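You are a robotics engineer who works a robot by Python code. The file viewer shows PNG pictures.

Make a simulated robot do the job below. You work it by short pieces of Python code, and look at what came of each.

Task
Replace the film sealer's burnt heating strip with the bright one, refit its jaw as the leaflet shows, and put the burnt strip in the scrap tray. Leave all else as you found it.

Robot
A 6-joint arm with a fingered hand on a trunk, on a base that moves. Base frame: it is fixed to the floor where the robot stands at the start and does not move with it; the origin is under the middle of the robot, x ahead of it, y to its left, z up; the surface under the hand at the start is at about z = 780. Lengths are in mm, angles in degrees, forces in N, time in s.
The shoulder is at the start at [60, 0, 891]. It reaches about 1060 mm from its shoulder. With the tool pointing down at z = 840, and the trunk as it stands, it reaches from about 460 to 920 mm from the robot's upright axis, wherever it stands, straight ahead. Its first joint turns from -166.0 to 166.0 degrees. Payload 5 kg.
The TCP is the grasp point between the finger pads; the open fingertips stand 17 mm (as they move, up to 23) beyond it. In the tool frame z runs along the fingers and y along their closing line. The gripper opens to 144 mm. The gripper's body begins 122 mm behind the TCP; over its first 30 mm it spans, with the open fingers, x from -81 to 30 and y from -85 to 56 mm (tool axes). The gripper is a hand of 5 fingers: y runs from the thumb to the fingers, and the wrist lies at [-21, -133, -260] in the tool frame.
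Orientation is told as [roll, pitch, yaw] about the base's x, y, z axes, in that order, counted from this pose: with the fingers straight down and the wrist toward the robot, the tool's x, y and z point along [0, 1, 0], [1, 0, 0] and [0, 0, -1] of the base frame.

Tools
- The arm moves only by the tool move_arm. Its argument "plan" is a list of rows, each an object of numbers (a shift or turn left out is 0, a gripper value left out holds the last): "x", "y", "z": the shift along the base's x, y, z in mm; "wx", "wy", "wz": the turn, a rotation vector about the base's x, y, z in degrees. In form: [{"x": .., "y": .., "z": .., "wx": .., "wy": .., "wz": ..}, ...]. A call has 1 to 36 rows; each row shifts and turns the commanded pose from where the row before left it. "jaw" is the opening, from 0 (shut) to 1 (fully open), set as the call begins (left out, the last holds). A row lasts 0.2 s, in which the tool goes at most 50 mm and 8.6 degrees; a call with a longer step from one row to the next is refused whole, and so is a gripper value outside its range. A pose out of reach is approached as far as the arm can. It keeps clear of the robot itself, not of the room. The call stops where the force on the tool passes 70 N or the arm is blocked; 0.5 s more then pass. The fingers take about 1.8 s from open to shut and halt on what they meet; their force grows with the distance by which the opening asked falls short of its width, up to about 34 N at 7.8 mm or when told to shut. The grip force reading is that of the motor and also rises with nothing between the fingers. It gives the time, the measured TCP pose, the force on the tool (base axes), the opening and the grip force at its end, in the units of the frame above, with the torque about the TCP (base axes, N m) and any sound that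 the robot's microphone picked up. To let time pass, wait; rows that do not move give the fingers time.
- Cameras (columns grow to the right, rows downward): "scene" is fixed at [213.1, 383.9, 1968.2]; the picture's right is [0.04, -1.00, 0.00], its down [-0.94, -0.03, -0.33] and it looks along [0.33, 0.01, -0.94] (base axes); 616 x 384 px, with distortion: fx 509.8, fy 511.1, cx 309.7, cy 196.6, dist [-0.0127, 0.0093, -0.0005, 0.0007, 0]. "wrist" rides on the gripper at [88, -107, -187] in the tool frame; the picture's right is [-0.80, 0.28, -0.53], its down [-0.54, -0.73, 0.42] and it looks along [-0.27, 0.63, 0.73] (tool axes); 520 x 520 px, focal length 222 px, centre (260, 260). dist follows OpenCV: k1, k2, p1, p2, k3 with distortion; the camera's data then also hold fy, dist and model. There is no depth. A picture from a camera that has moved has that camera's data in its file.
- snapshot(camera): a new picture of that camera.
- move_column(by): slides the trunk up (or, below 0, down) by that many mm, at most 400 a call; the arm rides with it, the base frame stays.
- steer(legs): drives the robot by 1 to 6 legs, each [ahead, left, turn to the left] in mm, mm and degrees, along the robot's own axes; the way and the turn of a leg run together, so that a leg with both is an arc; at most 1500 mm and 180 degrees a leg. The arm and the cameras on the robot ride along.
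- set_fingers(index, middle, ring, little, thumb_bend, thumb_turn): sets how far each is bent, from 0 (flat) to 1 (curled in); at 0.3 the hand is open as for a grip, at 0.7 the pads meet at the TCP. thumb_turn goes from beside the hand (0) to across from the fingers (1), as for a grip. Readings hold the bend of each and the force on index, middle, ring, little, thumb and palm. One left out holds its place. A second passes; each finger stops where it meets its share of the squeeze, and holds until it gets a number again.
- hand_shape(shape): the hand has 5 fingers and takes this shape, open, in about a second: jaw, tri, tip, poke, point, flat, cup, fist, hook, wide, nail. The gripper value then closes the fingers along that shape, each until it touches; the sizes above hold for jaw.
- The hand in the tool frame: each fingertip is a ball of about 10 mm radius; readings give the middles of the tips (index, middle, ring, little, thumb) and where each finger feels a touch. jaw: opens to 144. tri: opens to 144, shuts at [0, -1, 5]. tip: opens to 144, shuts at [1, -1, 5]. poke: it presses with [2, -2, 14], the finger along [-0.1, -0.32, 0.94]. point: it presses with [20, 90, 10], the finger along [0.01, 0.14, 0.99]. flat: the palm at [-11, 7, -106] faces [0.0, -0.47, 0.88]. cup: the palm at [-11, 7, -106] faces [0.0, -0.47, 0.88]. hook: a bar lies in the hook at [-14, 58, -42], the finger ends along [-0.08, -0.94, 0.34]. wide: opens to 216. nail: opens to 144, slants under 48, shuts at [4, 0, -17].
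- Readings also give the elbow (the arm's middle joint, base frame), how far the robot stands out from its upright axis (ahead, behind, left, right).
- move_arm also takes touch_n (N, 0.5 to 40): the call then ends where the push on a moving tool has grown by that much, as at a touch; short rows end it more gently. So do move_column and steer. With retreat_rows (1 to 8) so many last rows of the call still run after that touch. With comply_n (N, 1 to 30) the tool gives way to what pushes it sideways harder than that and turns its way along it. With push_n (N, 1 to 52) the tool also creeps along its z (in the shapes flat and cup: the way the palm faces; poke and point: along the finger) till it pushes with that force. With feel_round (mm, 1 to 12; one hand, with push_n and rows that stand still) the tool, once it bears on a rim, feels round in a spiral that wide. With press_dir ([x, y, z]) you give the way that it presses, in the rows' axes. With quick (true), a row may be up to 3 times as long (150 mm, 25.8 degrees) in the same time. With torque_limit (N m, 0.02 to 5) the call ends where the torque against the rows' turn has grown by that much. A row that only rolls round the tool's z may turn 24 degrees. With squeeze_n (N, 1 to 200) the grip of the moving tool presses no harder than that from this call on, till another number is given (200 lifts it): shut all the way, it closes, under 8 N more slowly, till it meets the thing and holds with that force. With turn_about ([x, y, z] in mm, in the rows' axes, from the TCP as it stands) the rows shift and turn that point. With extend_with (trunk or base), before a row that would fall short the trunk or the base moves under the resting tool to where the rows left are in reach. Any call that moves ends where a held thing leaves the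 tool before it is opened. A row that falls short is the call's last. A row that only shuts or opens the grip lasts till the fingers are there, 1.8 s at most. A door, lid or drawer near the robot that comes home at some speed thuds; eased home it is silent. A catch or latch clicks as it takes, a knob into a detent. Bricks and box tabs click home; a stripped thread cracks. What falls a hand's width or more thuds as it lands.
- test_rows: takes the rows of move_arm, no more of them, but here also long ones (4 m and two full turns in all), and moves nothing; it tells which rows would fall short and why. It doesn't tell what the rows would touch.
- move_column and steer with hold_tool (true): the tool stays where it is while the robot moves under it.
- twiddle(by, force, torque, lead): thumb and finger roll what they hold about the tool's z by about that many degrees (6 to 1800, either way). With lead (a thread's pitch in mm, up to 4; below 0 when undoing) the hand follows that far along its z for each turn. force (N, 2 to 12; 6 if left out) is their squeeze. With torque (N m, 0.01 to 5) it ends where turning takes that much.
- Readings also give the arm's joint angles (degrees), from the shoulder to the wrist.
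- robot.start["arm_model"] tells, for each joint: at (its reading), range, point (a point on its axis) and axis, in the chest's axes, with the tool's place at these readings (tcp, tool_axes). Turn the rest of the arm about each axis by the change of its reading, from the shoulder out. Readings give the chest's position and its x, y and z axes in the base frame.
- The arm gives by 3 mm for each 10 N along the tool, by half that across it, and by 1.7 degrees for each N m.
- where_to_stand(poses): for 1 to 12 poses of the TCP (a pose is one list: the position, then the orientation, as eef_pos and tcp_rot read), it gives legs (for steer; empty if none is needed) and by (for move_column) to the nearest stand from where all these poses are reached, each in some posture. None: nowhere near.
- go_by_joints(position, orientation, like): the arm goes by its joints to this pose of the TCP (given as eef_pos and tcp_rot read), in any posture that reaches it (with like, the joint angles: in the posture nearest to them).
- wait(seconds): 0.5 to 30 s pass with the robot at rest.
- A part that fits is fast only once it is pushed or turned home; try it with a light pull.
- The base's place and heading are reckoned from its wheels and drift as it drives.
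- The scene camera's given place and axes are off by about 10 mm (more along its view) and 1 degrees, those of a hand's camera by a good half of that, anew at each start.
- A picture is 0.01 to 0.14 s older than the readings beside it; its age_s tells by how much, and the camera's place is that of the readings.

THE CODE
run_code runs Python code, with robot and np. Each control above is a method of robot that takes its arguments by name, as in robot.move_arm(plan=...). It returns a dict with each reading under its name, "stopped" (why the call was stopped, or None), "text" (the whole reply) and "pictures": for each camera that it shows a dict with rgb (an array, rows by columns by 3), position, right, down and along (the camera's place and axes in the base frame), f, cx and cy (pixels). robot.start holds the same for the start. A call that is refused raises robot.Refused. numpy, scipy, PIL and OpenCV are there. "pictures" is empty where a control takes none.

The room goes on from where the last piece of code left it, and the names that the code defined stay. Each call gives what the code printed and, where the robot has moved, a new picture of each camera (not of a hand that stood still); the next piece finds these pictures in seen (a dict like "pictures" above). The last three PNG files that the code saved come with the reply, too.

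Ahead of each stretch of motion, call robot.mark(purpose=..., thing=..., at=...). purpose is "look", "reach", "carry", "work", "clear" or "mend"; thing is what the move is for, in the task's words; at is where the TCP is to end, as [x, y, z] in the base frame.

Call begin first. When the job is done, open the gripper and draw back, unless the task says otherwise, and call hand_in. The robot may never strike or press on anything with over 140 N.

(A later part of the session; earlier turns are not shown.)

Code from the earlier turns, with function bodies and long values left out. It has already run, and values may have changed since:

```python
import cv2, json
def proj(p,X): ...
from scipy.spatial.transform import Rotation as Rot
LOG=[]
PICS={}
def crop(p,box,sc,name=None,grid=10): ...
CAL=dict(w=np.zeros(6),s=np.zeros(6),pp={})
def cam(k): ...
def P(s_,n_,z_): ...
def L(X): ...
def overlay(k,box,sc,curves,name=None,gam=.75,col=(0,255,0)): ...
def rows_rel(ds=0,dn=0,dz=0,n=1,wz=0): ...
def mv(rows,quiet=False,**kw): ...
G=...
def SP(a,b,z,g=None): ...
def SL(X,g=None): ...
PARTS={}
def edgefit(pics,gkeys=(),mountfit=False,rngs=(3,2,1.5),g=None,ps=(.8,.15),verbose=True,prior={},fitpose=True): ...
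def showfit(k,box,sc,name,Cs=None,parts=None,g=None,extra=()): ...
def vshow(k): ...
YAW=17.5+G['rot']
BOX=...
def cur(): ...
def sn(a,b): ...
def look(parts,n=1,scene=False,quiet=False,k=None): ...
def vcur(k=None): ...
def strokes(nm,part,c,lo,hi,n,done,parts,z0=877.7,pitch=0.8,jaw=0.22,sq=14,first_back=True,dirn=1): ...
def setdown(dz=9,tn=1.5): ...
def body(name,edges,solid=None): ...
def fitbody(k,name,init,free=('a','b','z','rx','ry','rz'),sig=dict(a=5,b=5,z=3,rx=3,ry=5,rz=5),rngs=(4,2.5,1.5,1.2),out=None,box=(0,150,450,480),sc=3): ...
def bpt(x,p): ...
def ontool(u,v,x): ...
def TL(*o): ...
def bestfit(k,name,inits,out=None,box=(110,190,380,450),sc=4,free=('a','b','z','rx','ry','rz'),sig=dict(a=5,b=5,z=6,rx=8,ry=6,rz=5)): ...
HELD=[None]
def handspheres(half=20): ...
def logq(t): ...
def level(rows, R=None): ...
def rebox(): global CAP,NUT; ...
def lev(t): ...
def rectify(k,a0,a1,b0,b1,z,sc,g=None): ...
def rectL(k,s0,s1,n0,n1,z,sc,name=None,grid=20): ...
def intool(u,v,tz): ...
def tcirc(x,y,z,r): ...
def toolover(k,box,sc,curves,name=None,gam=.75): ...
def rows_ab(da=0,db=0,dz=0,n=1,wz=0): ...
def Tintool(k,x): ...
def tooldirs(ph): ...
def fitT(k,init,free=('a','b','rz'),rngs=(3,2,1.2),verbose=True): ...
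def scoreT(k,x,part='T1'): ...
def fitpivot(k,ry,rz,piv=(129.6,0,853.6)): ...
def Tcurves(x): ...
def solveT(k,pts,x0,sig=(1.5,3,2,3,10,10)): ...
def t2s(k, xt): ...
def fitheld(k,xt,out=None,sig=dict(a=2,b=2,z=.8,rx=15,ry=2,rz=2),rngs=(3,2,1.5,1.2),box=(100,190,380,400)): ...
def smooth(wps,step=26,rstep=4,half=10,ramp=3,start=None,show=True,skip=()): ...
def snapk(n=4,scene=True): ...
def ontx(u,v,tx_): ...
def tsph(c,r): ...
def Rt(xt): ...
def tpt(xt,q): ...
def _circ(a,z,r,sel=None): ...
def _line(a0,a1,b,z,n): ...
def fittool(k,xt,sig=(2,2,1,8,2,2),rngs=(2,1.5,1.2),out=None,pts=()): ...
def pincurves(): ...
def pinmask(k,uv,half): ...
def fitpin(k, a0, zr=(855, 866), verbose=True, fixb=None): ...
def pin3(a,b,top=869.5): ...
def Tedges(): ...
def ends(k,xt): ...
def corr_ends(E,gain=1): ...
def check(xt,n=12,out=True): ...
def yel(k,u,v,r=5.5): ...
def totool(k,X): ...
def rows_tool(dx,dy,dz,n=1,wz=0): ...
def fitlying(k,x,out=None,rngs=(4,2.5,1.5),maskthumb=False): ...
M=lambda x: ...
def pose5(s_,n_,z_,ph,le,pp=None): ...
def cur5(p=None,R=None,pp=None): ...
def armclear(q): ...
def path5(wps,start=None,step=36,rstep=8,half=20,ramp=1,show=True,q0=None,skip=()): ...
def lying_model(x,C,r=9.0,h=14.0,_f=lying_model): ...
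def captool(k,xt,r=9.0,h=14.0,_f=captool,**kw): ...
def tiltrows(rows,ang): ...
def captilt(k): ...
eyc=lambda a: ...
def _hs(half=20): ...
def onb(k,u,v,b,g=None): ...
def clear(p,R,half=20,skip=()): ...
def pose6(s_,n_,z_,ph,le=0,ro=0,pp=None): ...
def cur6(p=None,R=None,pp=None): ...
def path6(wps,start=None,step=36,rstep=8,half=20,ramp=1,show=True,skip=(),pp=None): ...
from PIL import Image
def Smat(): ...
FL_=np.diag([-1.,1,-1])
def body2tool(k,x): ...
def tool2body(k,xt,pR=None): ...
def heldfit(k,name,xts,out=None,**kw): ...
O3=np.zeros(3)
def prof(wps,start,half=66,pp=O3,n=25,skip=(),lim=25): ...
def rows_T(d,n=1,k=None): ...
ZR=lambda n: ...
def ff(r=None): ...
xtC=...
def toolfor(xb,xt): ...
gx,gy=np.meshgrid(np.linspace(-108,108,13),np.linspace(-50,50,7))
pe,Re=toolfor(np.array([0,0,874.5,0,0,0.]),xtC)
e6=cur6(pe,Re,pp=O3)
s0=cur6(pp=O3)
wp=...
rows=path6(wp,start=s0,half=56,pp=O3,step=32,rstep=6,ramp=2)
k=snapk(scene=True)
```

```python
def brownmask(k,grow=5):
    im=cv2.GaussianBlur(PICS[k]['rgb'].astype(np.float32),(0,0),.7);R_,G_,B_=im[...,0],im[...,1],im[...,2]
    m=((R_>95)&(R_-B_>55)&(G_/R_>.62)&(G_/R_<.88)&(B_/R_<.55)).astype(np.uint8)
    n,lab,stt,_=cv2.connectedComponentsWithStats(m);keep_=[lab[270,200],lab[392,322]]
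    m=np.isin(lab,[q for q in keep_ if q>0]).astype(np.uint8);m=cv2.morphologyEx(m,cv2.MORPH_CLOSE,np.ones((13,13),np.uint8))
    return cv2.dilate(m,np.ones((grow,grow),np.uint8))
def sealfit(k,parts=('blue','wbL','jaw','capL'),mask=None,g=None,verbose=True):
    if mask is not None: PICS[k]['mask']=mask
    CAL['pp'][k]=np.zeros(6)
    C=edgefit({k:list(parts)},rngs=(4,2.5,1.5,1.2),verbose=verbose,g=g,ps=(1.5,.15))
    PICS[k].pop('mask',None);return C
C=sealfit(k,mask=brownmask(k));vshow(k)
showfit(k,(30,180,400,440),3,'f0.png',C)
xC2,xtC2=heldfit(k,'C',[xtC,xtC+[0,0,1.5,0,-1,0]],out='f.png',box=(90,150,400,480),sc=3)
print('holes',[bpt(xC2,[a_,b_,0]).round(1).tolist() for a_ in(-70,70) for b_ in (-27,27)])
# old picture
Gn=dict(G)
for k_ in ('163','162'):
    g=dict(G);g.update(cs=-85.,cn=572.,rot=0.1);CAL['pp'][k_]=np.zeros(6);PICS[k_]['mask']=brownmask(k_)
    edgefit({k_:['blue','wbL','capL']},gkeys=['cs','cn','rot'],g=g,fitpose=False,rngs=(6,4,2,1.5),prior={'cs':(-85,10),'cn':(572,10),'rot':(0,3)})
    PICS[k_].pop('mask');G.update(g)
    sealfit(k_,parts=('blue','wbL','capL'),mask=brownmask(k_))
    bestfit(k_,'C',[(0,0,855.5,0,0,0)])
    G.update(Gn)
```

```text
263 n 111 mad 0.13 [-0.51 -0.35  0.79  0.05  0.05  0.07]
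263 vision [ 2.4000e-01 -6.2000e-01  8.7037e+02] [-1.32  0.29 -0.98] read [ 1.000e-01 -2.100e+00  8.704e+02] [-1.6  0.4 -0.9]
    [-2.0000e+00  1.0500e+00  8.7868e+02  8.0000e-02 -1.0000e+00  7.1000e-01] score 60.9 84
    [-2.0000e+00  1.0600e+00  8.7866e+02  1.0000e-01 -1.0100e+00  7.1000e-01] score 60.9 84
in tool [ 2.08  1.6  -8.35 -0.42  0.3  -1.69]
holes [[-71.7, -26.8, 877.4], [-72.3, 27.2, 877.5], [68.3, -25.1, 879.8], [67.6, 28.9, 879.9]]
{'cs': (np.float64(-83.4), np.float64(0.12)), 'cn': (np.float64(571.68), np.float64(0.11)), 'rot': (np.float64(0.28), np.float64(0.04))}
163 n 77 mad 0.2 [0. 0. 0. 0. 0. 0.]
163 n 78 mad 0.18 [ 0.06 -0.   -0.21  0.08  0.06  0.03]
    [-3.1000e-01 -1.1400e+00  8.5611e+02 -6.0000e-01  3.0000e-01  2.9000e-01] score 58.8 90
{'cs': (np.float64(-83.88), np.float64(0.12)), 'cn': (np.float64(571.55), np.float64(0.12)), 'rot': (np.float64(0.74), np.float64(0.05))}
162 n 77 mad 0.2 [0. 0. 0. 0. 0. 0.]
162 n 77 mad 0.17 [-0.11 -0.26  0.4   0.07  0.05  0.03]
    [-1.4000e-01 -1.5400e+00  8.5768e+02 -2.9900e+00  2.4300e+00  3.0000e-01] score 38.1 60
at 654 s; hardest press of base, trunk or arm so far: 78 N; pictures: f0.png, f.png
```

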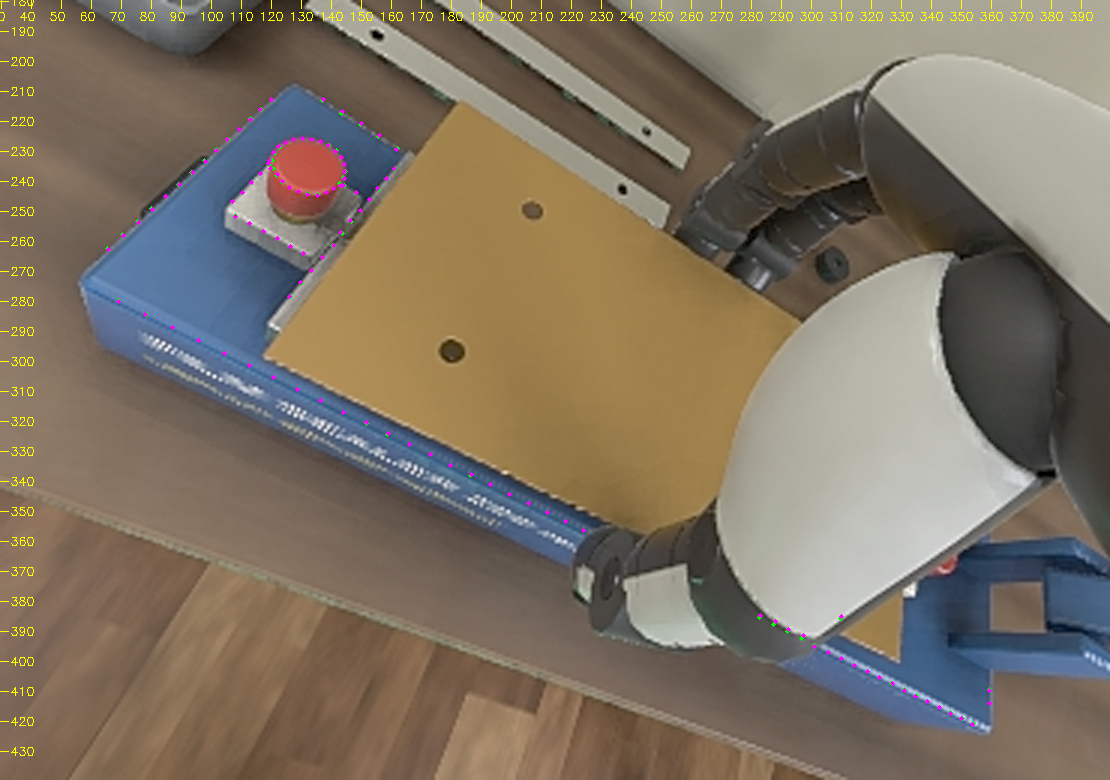

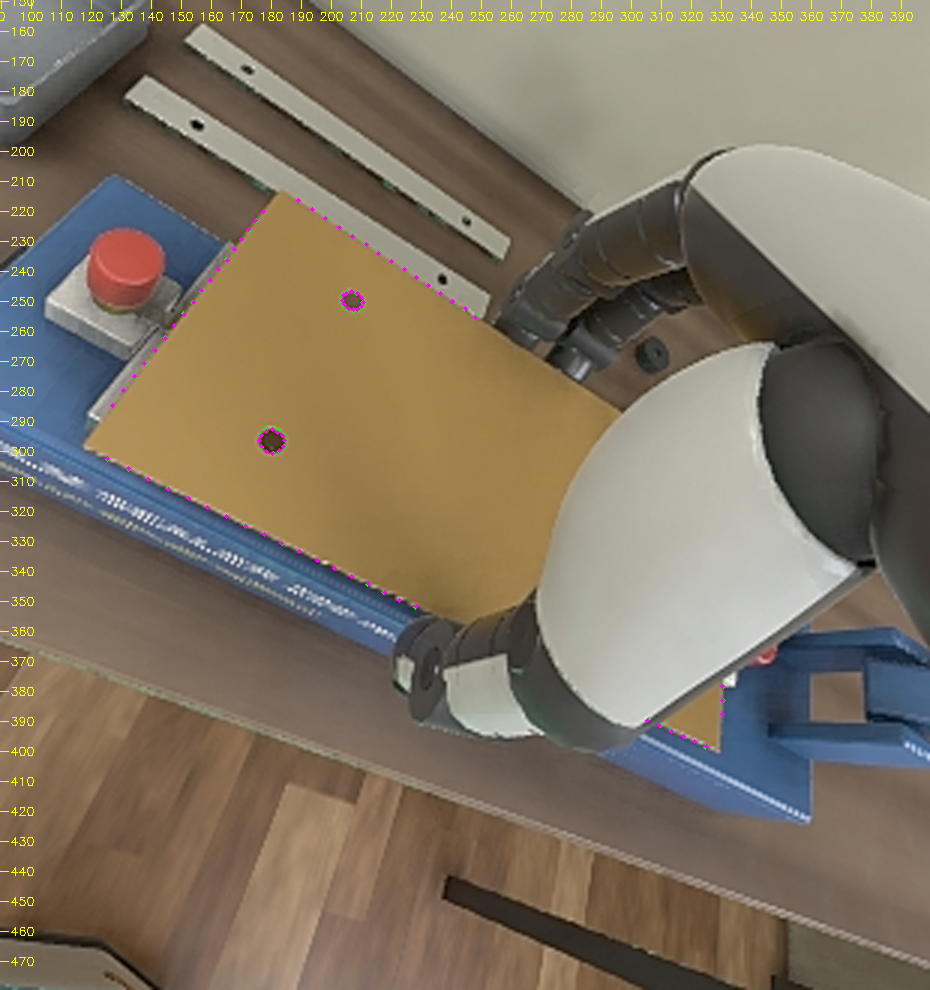

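```python
def covcheck(xt0,out='h.png',sig=dict(a=5,b=5,z=6,rx=8,ry=6,rz=5)):
    k=snapk(n=5,scene=True);sealfit(k,mask=brownmask(k),verbose=False);vshow(k)
    x,xt=heldfit(k,'C',[xt0],sig=sig)
    print('holes',[bpt(x,[a_,b_,0]).round(1).tolist() for a_ in(-70,70) for b_ in (-27,27)])
    t=np.linspace(0,2*np.pi,30);T_=[]
    for cur_ in (1,0):
        row=[]
        for b_ in(-27,27):
            u=np.round(proj(cam(k),SP(*bpt(x,[-70,b_,0])))[0]).astype(int)
            cs=[SP(-70+2.5*np.cos(t),b_+2.5*np.sin(t),np.full(30,867.))] if cur_ else []
            row.append(overlay(k,(u[0]-10,u[1]-10,u[0]+10,u[1]+10),22,cs))
        T_.append(np.hstack(row))
    Image.fromarray(np.vstack(T_)).save(out);return k,x,xt
r=mv(rows_ab(1.7,-1.3,-8,3,wz=-0.7));ff()
k,xC2,xtC2=covcheck(xtC2)
```

```text
t 654.5 L [-80.9 575.7 862.7] rot [-1.5, 0.4, 14.3] F [-0.2  0.2  0.1] M [-0.03 -0.03  0.03] open 89.0 ff 1.6 1.8 tips [11.6, 56.3, 5.1] [-0.1, -56.1, 4.2]
   + touch [[13.0, 50.4, -5.6], None, None, None, [-0.3, -48.7, -4.9]]
   ff [1.6, 0.1, 1.8] tips [[11.6, 56.3, 5.1], [-12.2, 53.9, 5.8], [-0.1, -56.1, 4.2]] touch [[13.0, 50.4, -5.6], None, [-0.3, -48.7, -4.9]] bend [0.44, 0.45, 0.98, 0.99, 0.45, 0.99]
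264 vision [  3.61  -1.66 862.74] [-1.4   0.4  -1.46] read [  3.8  -2.7 862.7] [-1.5  0.4 -1.5]
    [ 1.2700e+00  4.3000e-01  8.7061e+02  4.7000e-01 -9.4000e-01 -1.8000e-01] score 56.1 86
in tool [ 2.2   1.97 -7.94 -0.9   0.46 -1.27]
holes [[-68.8, -26.4, 869.2], [-68.6, 27.6, 869.7], [71.2, -26.8, 871.5], [71.3, 27.2, 872.0]]
at 655 s; hardest press of base, trunk or arm so far: 78 N; pictures: scene, wrist, h.png
```

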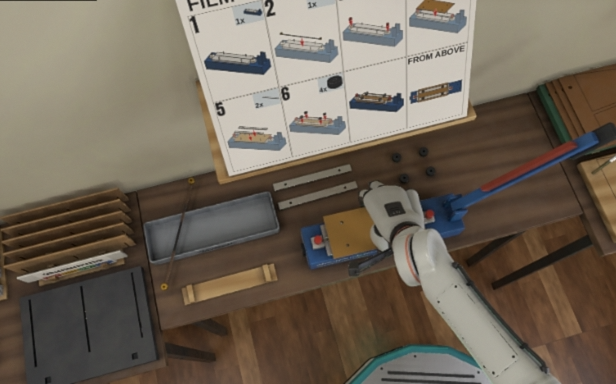

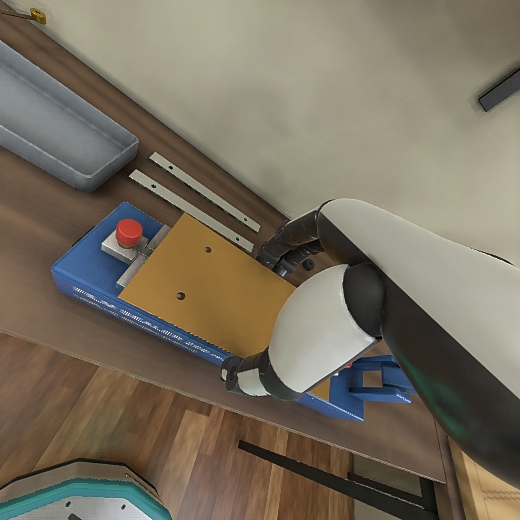

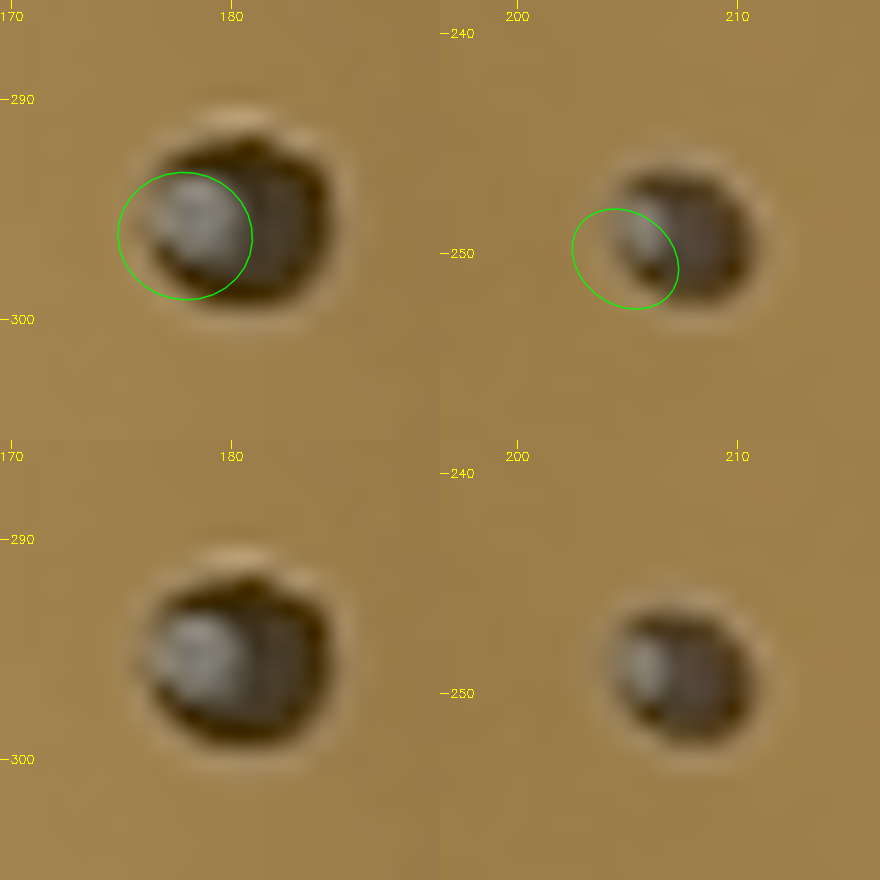

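```python
r=mv(rows_ab(-1.6,-0.1,0,1)+rows_ab(0,0,-2.5,1));ff()
k,xC2,xtC2=covcheck(xtC2)
```

```text
t 655.4 L [-81.2 575.6 859.1] rot [-1.6, 0.4, 14.2] F [0.5 0.2 0.6] M [-0.02  0.01  0.  ] open 88.9 ff 1.7 1.8 tips [11.6, 56.3, 5.1] [-0.1, -56.1, 4.2]
   + touch [[13.0, 50.9, -6.2], None, None, None, [-0.6, -49.1, -4.7]]
   ff [1.7, 0.1, 1.8] tips [[11.6, 56.3, 5.1], [-12.2, 53.9, 5.8], [-0.1, -56.1, 4.2]] touch [[13.0, 50.9, -6.2], None, [-0.6, -49.1, -4.7]] bend [0.44, 0.45, 0.98, 0.99, 0.45, 0.99]
265 vision [  2.58  -1.99 859.8 ] [-1.38  0.39 -1.47] read [  3.6  -2.7 859.1] [-1.6  0.4 -1.6]
    [ 3.6000e-01 -4.9000e-01  8.6784e+02  4.9000e-01 -9.2000e-01 -5.0000e-01] score 55.5 86
in tool [ 2.06  1.39 -8.1  -0.91  0.46 -0.96]
holes [[-69.9, -26.9, 866.5], [-69.4, 27.1, 867.0], [70.1, -28.1, 868.7], [70.6, 25.9, 869.2]]
at 655 s; hardest press of base, trunk or arm so far: 78 N; pictures: scene, wrist, h.png
```

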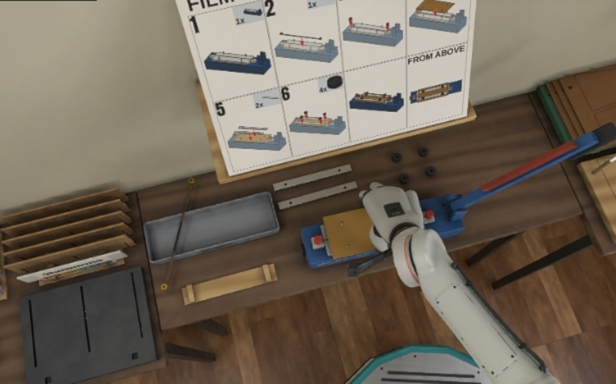

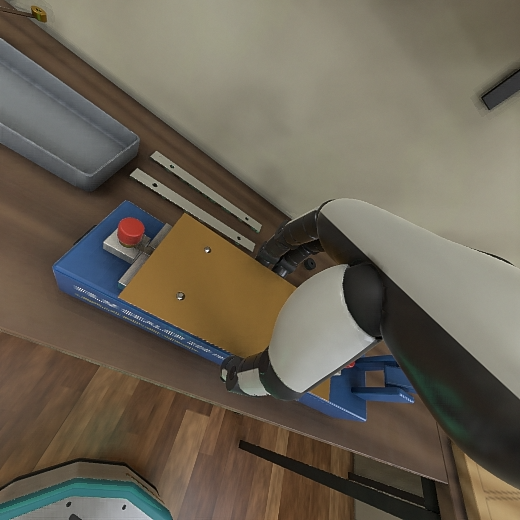

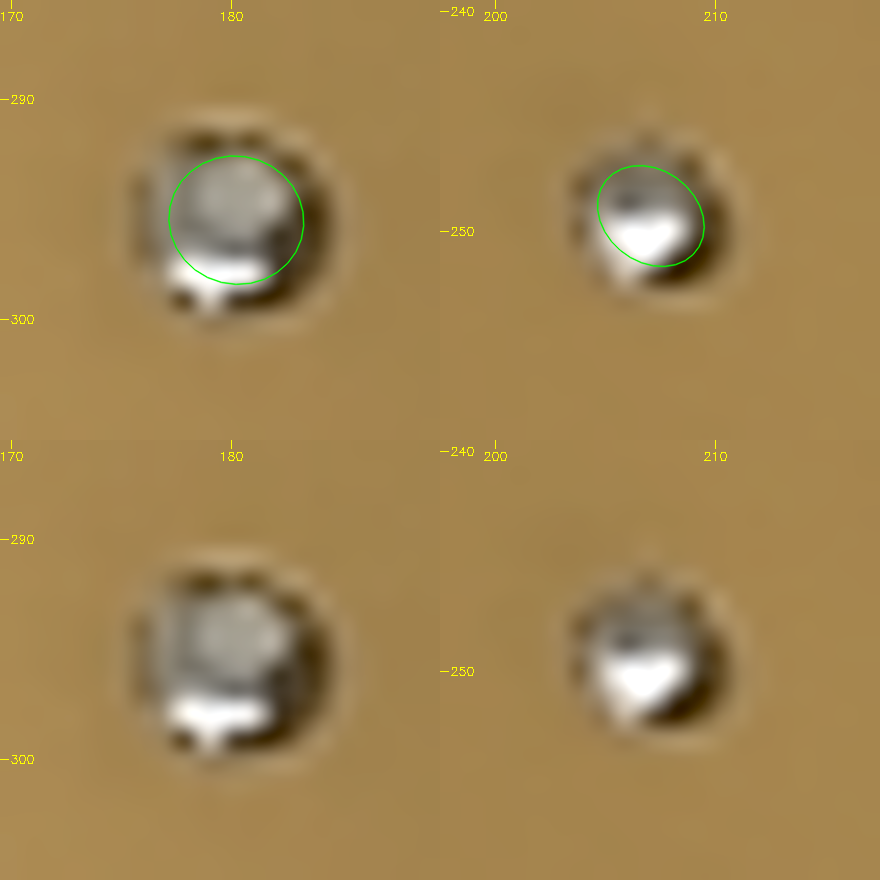

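```python
r=mv(rows_ab(-0.2,0.3,-1,1,wz=0.2)+rows_ab(0,0,-6,3),touch_n=3);ff()
k,xC2,xtC2=covcheck(xtC2)
```

```text
t 656.7 L [-81.2 577.3 852.9] rot [-1.6, 0.4, 14.3] F [-0.  -0.4 -0.4] M [ 0.03  0.01 -0.01] open 88.9 ff 1.5 2.0 tips [11.6, 56.3, 5.1] [-0.1, -56.1, 4.2]
   + touch [[13.3, 51.3, -6.7], None, None, None, [-0.8, -48.9, -5.9]]
   ff [1.5, 0.2, 2.0] tips [[11.6, 56.3, 5.1], [-12.2, 53.9, 5.8], [-0.1, -56.1, 4.2]] touch [[13.3, 51.3, -6.7], None, [-0.8, -48.9, -5.9]] bend [0.44, 0.45, 0.98, 0.99, 0.45, 0.99]
266 vision [ 3.170e+00 -6.500e-01  8.526e+02] [-1.35  0.31 -1.44] read [  3.6  -1.  852.9] [-1.6  0.4 -1.5]
    [ 9.7000e-01  7.9000e-01  8.6088e+02  4.2000e-01 -3.7000e-01 -1.8000e-01] score 57.8 85
in tool [ 2.03  1.34 -8.33 -0.75  0.98 -1.25]
holes [[-69.1, -26.0, 860.2], [-68.9, 28.0, 860.6], [70.9, -26.4, 861.1], [71.1, 27.6, 861.5]]
at 657 s; hardest press of base, trunk or arm so far: 78 N; pictures: scene, wrist, h.png
```

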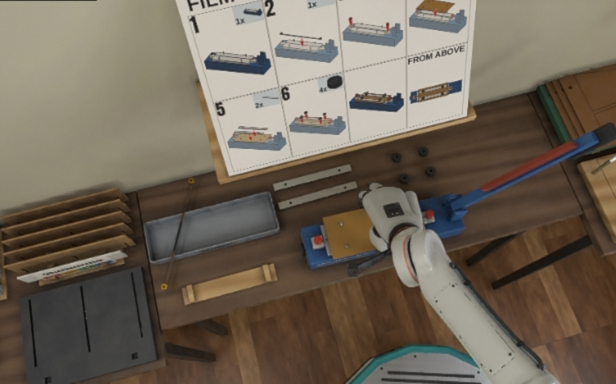

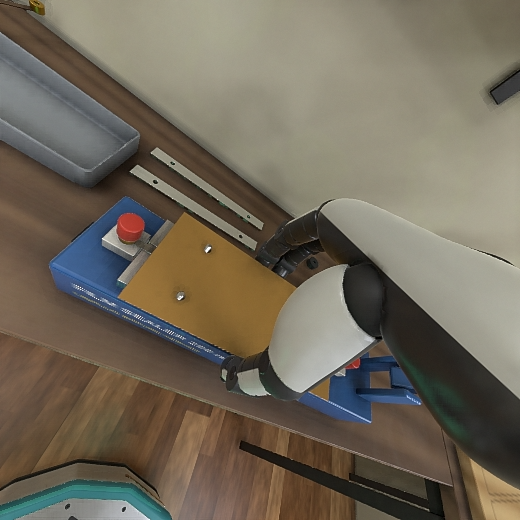

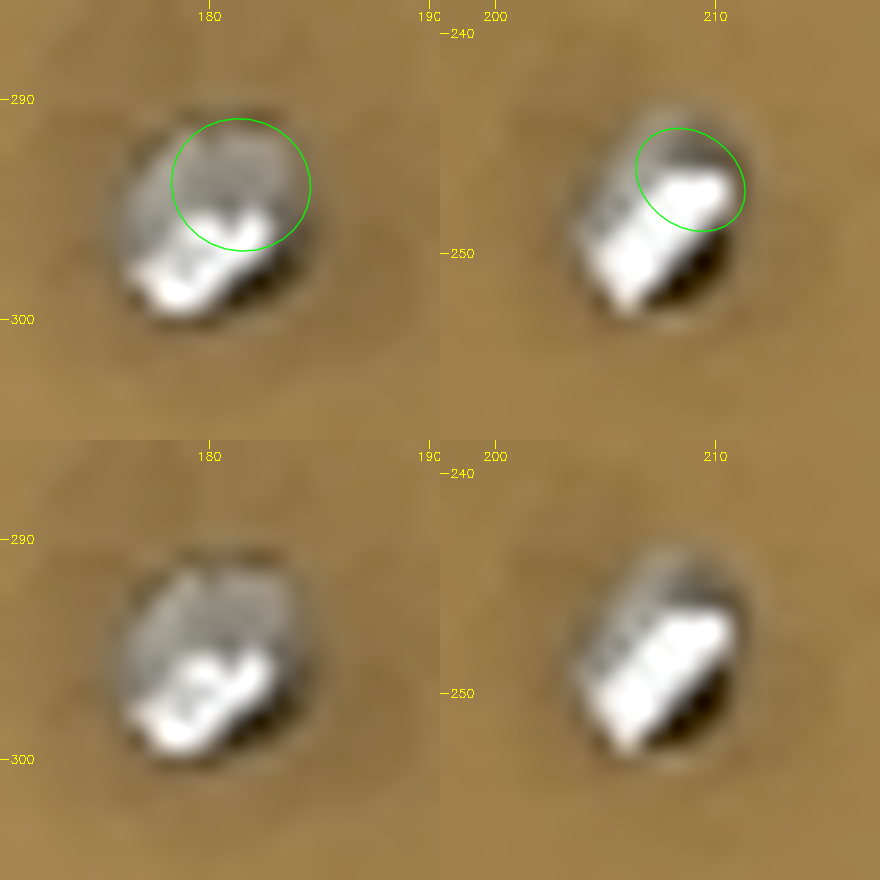

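```python
r=mv(rows_ab(-0.8,-0.6,-3.6,2),touch_n=3);ff()
robot.mark(purpose='clear',thing='brown cover',at=list(map(float,SP(0,-2,895))))
r=mv(ZR(4),jaw=0.76);ff()
HELD[0]=None
k=snapk(n=5,scene=True);sealfit(k,mask=brownmask(k),verbose=False);vshow(k)
xC2=bestfit(k,'C',[(0,0,855.6,0,0,0)],out='f.png',box=(90,150,400,480),sc=3)
for fn in PARTS['B'][0][:2]:
    X,T=fn(G);print(X[[0,-1]].round(1))
xB={}
for nm,(s_,n_) in dict(N=(-181,716),F=(-183,760)).items():
    c0=SL(P(s_,n_,785));xB[nm]=bestfit(k,'B',[(c0[0]+da,c0[1]+db,785.2,0,0,1.7+dr) for da in(0,) for db in(-3,3) for dr in(-2,2)],free=('a','b','rz'),out='b%s.png'%nm,box=(110,130,290,260),sc=5)
    print(nm,L(SP(*xB[nm][:3])).round(1),xB[nm][5]+G['rot'])
```

```text
t 657.6 L [-83.5 576.5 848.3] rot [-1.5, 0.3, 14.3] F [-0.2  0.6  0.9] M [ 0.06 -0.01  0.02] open 88.8 ff 1.8 1.9 tips [11.6, 56.3, 5.1] [-0.1, -56.1, 4.2]
   + touch [[12.8, 50.6, -6.9], [-12.4, 47.0, 9.3], None, None, [-0.3, -47.2, -6.7]]
   ff [1.8, 1.5, 1.9] tips [[11.6, 56.3, 5.1], [-13.3, 54.6, 6.2], [-0.1, -56.1, 4.2]] touch [[12.8, 50.6, -6.9], [-12.4, 47.0, 9.3], [-0.3, -47.2, -6.7]] bend [0.44, 0.45, 0.98, 0.99, 0.46, 0.99]
t 659.5 L [-83.4 576.2 848. ] rot [-1.4, 0.4, 14.3] F [0.  0.2 0.2] M [-0.02  0.07  0.03] open 107.6 ff 0.1 0.0 tips [12.3, 64.9, 5.6] [-0.4, -65.9, 3.3]
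   ff [0.1, 0.0, 0.0] tips [[12.3, 64.9, 5.6], [-12.8, 64.5, 5.9], [-0.4, -65.9, 3.3]] touch None bend [0.4, 0.4, 0.95, 0.96, 0.4, 0.99]
267 vision [  2.17  -1.98 849.36] [-1.36  0.42 -1.45] read [  1.4  -2.2 848. ] [-1.4  0.4 -1.5]
    [-0.0000e+00 -6.2000e-01  8.5667e+02 -9.7000e-01  8.4000e-01 -4.0000e-02] score 54.6 85
[[-94.3  -9.1   0. ]
 [ 94.3  -9.1   0. ]]
[[-94.3   9.1   0. ]
 [ 94.3   9.1   0. ]]
    [-97.66 132.72 785.2    0.     0.     3.31] score 81.9 115
    [-97.67 132.72 785.2    0.     0.     3.31] score 81.8 115
    [-97.66 132.72 785.2    0.     0.     3.31] score 82.1 115
    [-97.67 132.73 785.2    0.     0.     3.31] score 81.9 115
N [-178.3  714.1  785.2] 1.5761283239773847
    [-99.83 182.22 785.2    0.     0.     2.33] score 89.5 116
    [-99.84 182.22 785.2    0.     0.     2.33] score 89.5 116
    [-99.84 182.23 785.2    0.     0.     2.33] score 89.6 116
    [-99.83 182.23 785.2    0.     0.     2.33] score 89.7 116
F [-179.   763.6  785.2] 0.5980371551530452
at 660 s; hardest press of base, trunk or arm so far: 78 N; pictures: scene, wrist, f.png, bN.png, bF.png
```

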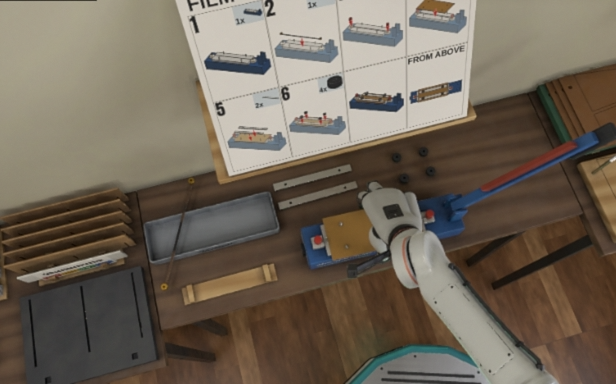

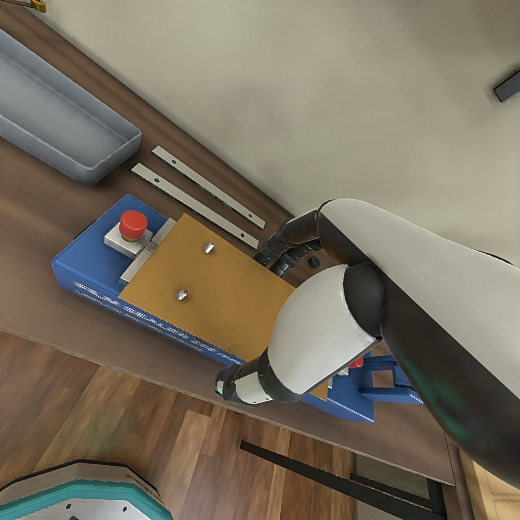

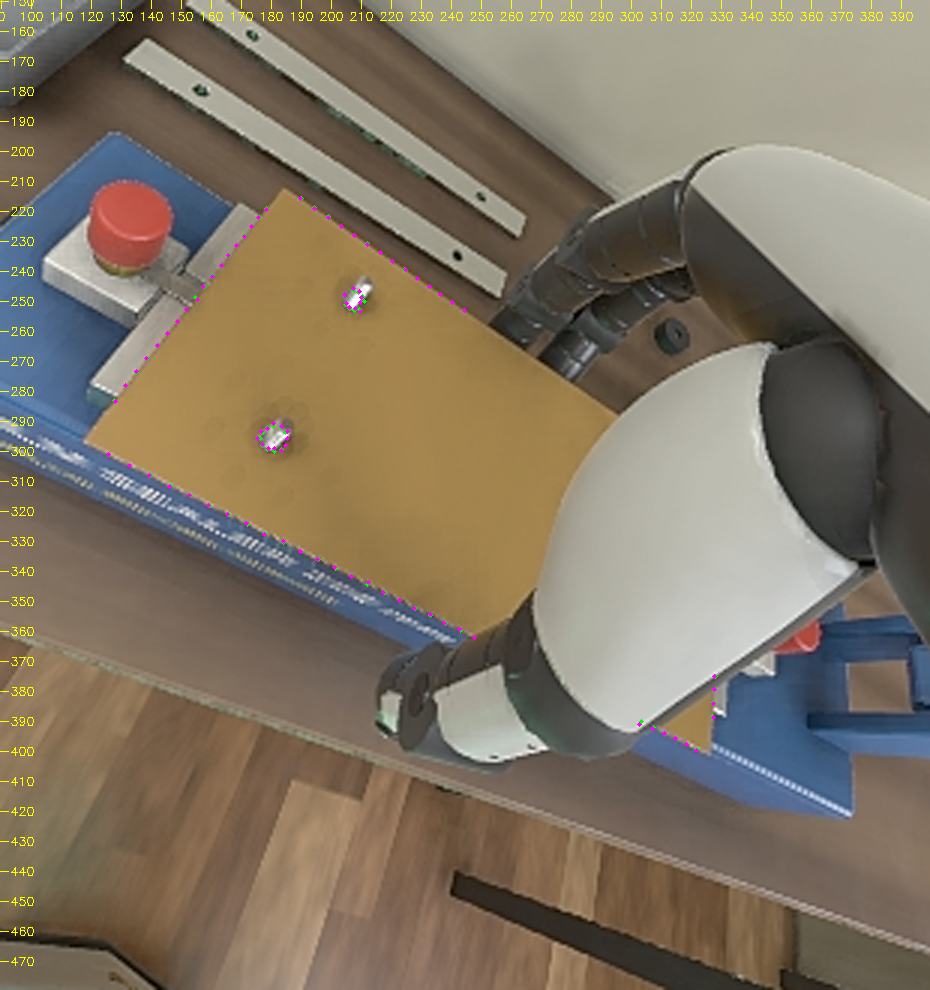

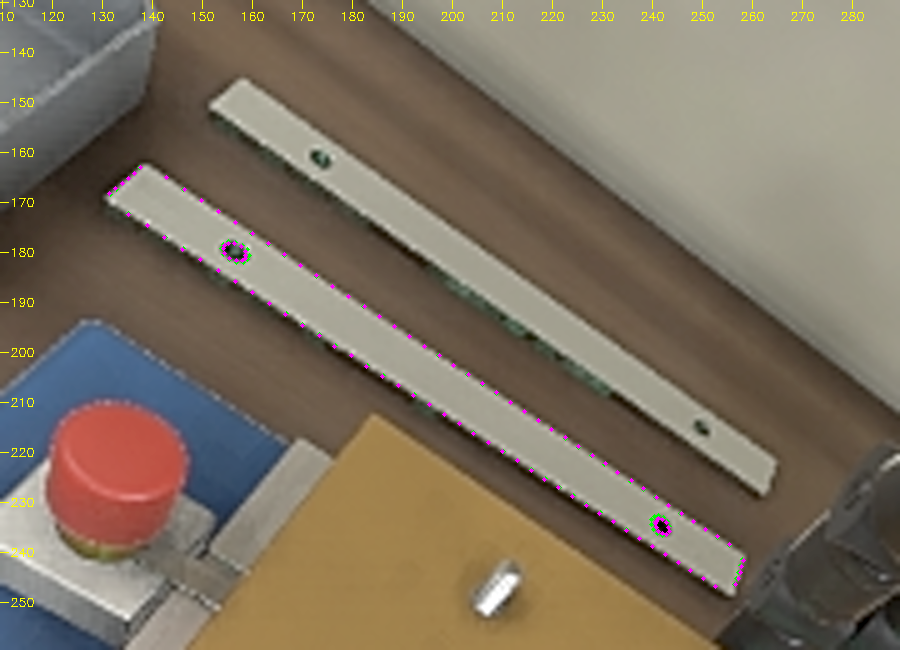

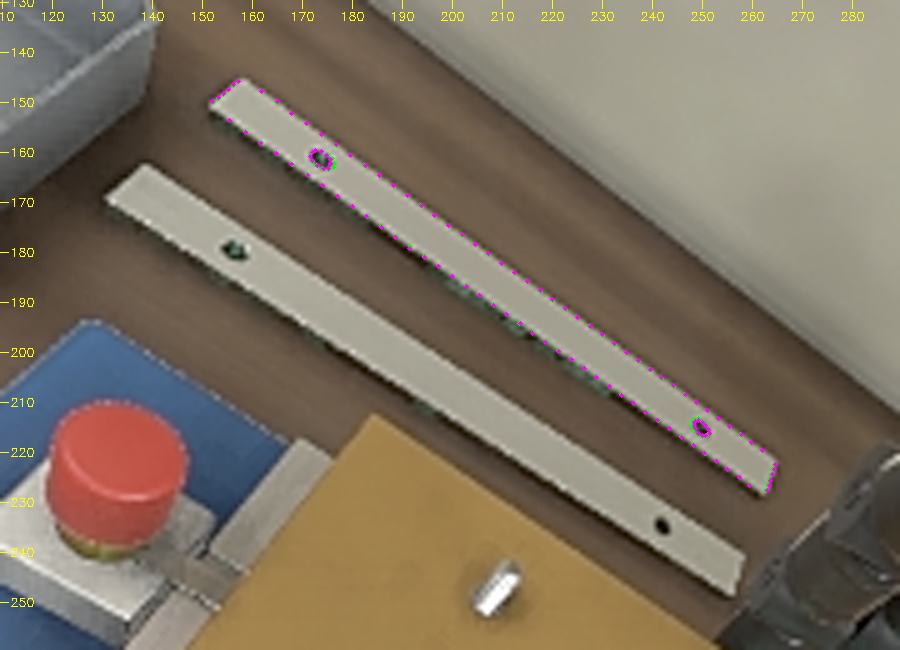

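```python
for r in LOG:
    if r.get('shape')=='nail' and r['t']<422:
        print('t',r['t'],'L',L(r['eef_pos']).round(1),'ph',round(r['tcp_rot'][2]-YAW,1),'F',L(r.get('mean force',r['wrist_force'])).round(1),'M',L(r['moment']).round(2),'open',r['opening'],'ff',[r['finger forces'][i] for i in(0,4)],'tips',[r['fingertips'][i] for i in (0,4)],'touch',[r['touch'][i] for i in(0,4)] if 'touch' in r else None,'STOP' if r['stopped'] else '')
print([(k_,L(v['tcp']).round().tolist()) for k_,v in PICS.items() if v.get('shape')=='nail' and k_.isdigit() and int(k_)<154])
```

```text
t 378.6 L [-80.1 604.7 914.1] ph -0.2 F [-0.5  0.4 -0.1] M [ 0.    0.   -0.01] open 143.9 ff [0.0, 0.0] tips [[-0.3, 80.8, 4.7], [0.0, -81.9, 3.2]] touch None 
t 380.7 L [-83.1 597.8 883.8] ph -0.2 F [ 0.1  0.2 -0.1] M [0.03 0.01 0.  ] open 33.2 ff [0.1, 0.0] tips [[3.7, 25.1, -16.8], [2.4, -31.3, -18.1]] touch None 
t 383.5 L [-82.2 600.4 849. ] ph 0.3 F [-0.4 -0.1  0.7] M [-0.01  0.01  0.01] open 29.4 ff [0.6, 0.0] tips [[3.7, 25.1, -16.8], [2.0, -26.1, -17.0]] touch [[8.0, 19.0, -6.6], None] STOP
t 385.6 L [-81.6 599.3 849.5] ph 0.3 F [-0.3  0.8  1.4] M [ 0.02  0.02 -0.02] open 9.3 ff [8.4, 6.1] tips [[4.7, 14.6, -14.7], [2.9, -19.4, -17.8]] touch [[2.3, 7.4, -7.7], [-2.3, -11.1, -6.9]] 
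t 386.9 L [-81.2 597.9 877.3] ph 0.3 F [-1.3  0.1 -0.5] M [ 0.04 -0.01  0.  ] open 8.4 ff [5.7, 5.7] tips [[4.7, 14.6, -14.7], [2.9, -19.4, -17.8]] touch [[-2.0, 6.5, -6.0], [-1.8, -11.6, -7.3]] 
t 388.6 L [-81.2 600.7 860.3] ph 0.3 F [-0.2  0.3  1.2] M [-0.03 -0.    0.02] open 7.7 ff [6.2, 5.5] tips [[5.0, 12.6, -14.6], [3.0, -19.0, -16.9]] touch [[-0.8, 7.3, -7.4], [-3.0, -10.5, -6.6]] STOP
t 393.4 L [-79.2 599.7 850.8] ph 0.3 F [-0.5  0.8  0.3] M [-0.01 -0.03  0.  ] open 9.2 ff [6.5, 6.0] tips [[4.8, 13.1, -15.3], [5.1, -19.0, -16.6]] touch [[1.2, 5.6, -7.3], [-1.0, -11.2, -6.4]] STOP
t 395.3 L [-86.2 600.5 850.9] ph 0.3 F [-0.3  0.2  0.3] M [ 0.03 -0.01 -0.02] open 21.8 ff [0.0, 0.0] tips [[3.6, 21.0, -15.5], [2.3, -22.2, -18.3]] touch None 
t 398.0 L [-85.9 600.3 850.9] ph 0.3 F [0.  0.  2.4] M [ 0.01 -0.   -0.03] open 10.2 ff [8.1, 7.9] tips [[5.3, 14.4, -16.2], [2.5, -18.8, -17.5]] touch [[-2.4, 6.8, -7.5], [-2.0, -11.2, -7.0]] 
t 399.1 L [-85.9 599.4 867.7] ph 0.3 F [ 0.2  0.5 -0.4] M [0. 0. 0.] open 9.2 ff [7.0, 6.8] tips [[4.0, 13.7, -14.8], [2.9, -19.1, -17.8]] touch [[-1.9, 7.2, -7.3], [-2.8, -10.4, -6.6]] 
t 401.7 L [-181.   760.1  782.6] ph -0.2 F [-0.3 -0.7 -1. ] M [ 0.   -0.03 -0.02] open 9.1 ff [7.1, 7.0] tips [[3.4, 14.8, -13.4], [2.7, -18.2, -18.0]] touch [[-2.6, 8.1, -6.1], [-2.6, -10.7, -7.3]] 
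t 402.9 L [-181.2  758.6  776.5] ph -0.2 F [-0.1 -0.9  0.3] M [-0.02 -0.    0.  ] open 9.3 ff [7.6, 7.6] tips [[3.4, 13.2, -15.6], [2.1, -19.1, -17.0]] touch [[-1.3, 7.7, -7.6], [-2.9, -11.6, -6.3]] STOP
t 404.4 L [-180.9  758.1  776.7] ph -0.2 F [0.1 0.1 0.2] M [0.   0.01 0.02] open 24.5 ff [0.0, 0.0] tips [[2.6, 21.4, -16.4], [3.0, -23.1, -16.3]] touch None 
t 407.5 L [-86.8 548.3 860. ] ph 0.3 F [-0.   0.3 -0.3] M [ 0.02 -0.01  0.  ] open 24.3 ff [0.0, 0.1] tips [[2.6, 21.4, -16.4], [3.0, -23.1, -16.3]] touch None 
t 408.0 L [-88.2 548.  861.6] ph 0.4 F [-0.  -0.2  0.1] M [-0.02  0.01  0.01] open 24.3 ff [0.0, 0.0] tips [[2.6, 21.4, -16.4], [3.0, -23.1, -16.3]] touch None 
t 409.3 L [-84.2 546.8 849.9] ph 0.4 F [-0.5 -0.5 -0.1] M [ 0.    0.01 -0.01] open 24.3 ff [0.1, 0.0] tips [[2.6, 21.4, -16.4], [3.0, -23.1, -16.3]] touch None 
t 411.4 L [-85.2 546.7 849.2] ph 0.2 F [ 0.1 -0.2  1.4] M [ 0.   -0.03 -0.03] open 10.0 ff [7.4, 8.2] tips [[5.4, 12.6, -16.3], [3.4, -19.9, -18.5]] touch [[1.0, 6.1, -8.2], [-2.5, -12.2, -7.5]] 
t 412.7 L [-85.3 546.5 864.4] ph 0.3 F [ 0.3 -0.1 -0.8] M [ 0.03  0.   -0.01] open 9.9 ff [7.0, 6.9] tips [[5.4, 12.6, -16.3], [3.4, -19.9, -18.5]] touch [[0.1, 5.8, -8.3], [-2.8, -12.3, -7.3]] 
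t 415.8 L [-179.   713.7  787.7] ph -0.2 F [ 0.1 -1.5 -0.8] M [-0.01  0.03  0.07] open 9.8 ff [6.8, 6.8] tips [[5.4, 12.6, -16.3], [3.4, -19.9, -18.5]] touch [[-1.2, 5.9, -7.6], [-2.6, -11.4, -6.3]] 
t 417.4 L [-179.1  714.   774.7] ph -0.2 F [0.1 1.2 1. ] M [-0.01  0.01  0.01] open 9.9 ff [7.7, 7.5] tips [[5.4, 12.6, -16.3], [3.4, -19.9, -18.5]] touch [[-1.1, 6.0, -8.1], [-2.0, -11.7, -9.0]] STOP
t 418.9 L [-179.   714.   774.7] ph -0.2 F [0.  0.  0.6] M [ 0.04 -0.    0.01] open 26.6 ff [0.7, 0.1] tips [[2.5, 24.0, -16.1], [2.9, -22.6, -17.6]] touch [[2.5, 36.8, -10.2], None] 
t 421.1 L [-83.5 571.  899. ] ph 0.2 F [0.3 0.  0. ] M [-0.01 -0.01  0.  ] open 24.3 ff [0.1, 0.0] tips [[3.6, 23.2, -16.0], [2.9, -22.6, -17.6]] touch None 
[('140', [-80.0, 605.0, 914.0]), ('141', [-83.0, 598.0, 884.0]), ('142', [-82.0, 600.0, 849.0]), ('143', [-82.0, 599.0, 850.0]), ('144', [-81.0, 598.0, 877.0]), ('145', [-81.0, 601.0, 860.0]), ('146', [-79.0, 600.0, 851.0]), ('147', [-86.0, 600.0, 851.0]), ('148', [-86.0, 599.0, 868.0]), ('149', [-87.0, 548.0, 860.0]), ('150', [-88.0, 548.0, 862.0]), ('151', [-84.0, 547.0, 850.0]), ('152', [-85.0, 547.0, 849.0]), ('153', [-85.0, 547.0, 864.0])]
at 660 s; hardest press of base, trunk or arm so far: 78 N; pictures: none, as the robot has not moved
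```

```python
for k_ in('144','148','153'):
    CAL['pp'].setdefault(k_,np.zeros(6))
    x,xt=heldfit(k_,'B',[(-2,-2.3,-10,0,ry,0) for ry in((-2,0,2) if k_!='144' else(-12,-8,-4,4,8,12))],out='f%s.png'%k_,box=(110,190,380,420),sc=4,sig=dict(a=5,b=3,z=1,rx=3,ry=6,rz=5))
```

```text
[  3.54  18.09 887.27  -1.48 -14.36   0.97] score 28.3 39
    [  3.85  18.16 887.24  -2.07 -13.18   1.61] score 27.1 39
    [2.6900e+00 1.5290e+01 8.8733e+02 4.7000e-01 1.5200e+00 2.6400e+00] score 22.2 40
    [  2.44  14.45 887.46   4.36   6.55   5.33] score 21.3 39
    [ 3.0100e+00  1.2480e+01  8.8703e+02 -6.8000e-01  1.1310e+01  1.1800e+00] score 9.1 27
    [ 5.5700e+00  1.3040e+01  8.8695e+02 -6.0000e-01  1.0100e+01  3.9000e-01] score 7.7 26
in tool [ -0.89  -1.5   -9.96   1.59 -14.49   1.43]
    [-1.0900e+00  1.9730e+01  8.7741e+02 -7.0000e-02 -1.3800e+00  1.6400e+00] score 29.6 53
    [-1.0500e+00  1.9750e+01  8.7739e+02 -2.3000e-01 -1.1200e+00  1.7800e+00] score 29.7 53
    [-1.0200e+00  1.9770e+01  8.7736e+02 -3.8000e-01 -8.6000e-01  1.9200e+00] score 30.5 53
in tool [-1.64 -2.18 -9.96  0.29 -0.89  0.32]
    [ 1.0600e+00 -3.3740e+01  8.7561e+02  3.5000e-01 -4.3000e+00  2.2300e+00] score 39.4 53
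    [ 1.1100e+00 -3.3730e+01  8.7559e+02  2.4000e-01 -4.0700e+00  2.3500e+00] score 39.2 53
    [ 1.1900e+00 -3.3720e+01  8.7558e+02  1.2000e-01 -3.7200e+00  2.5400e+00] score 39.3 53
in tool [-1.6  -2.43 -9.96 -0.38 -4.26 -0.04]
at 660 s; hardest press of base, trunk or arm so far: 78 N; pictures: f144.png, f148.png, f153.png
```

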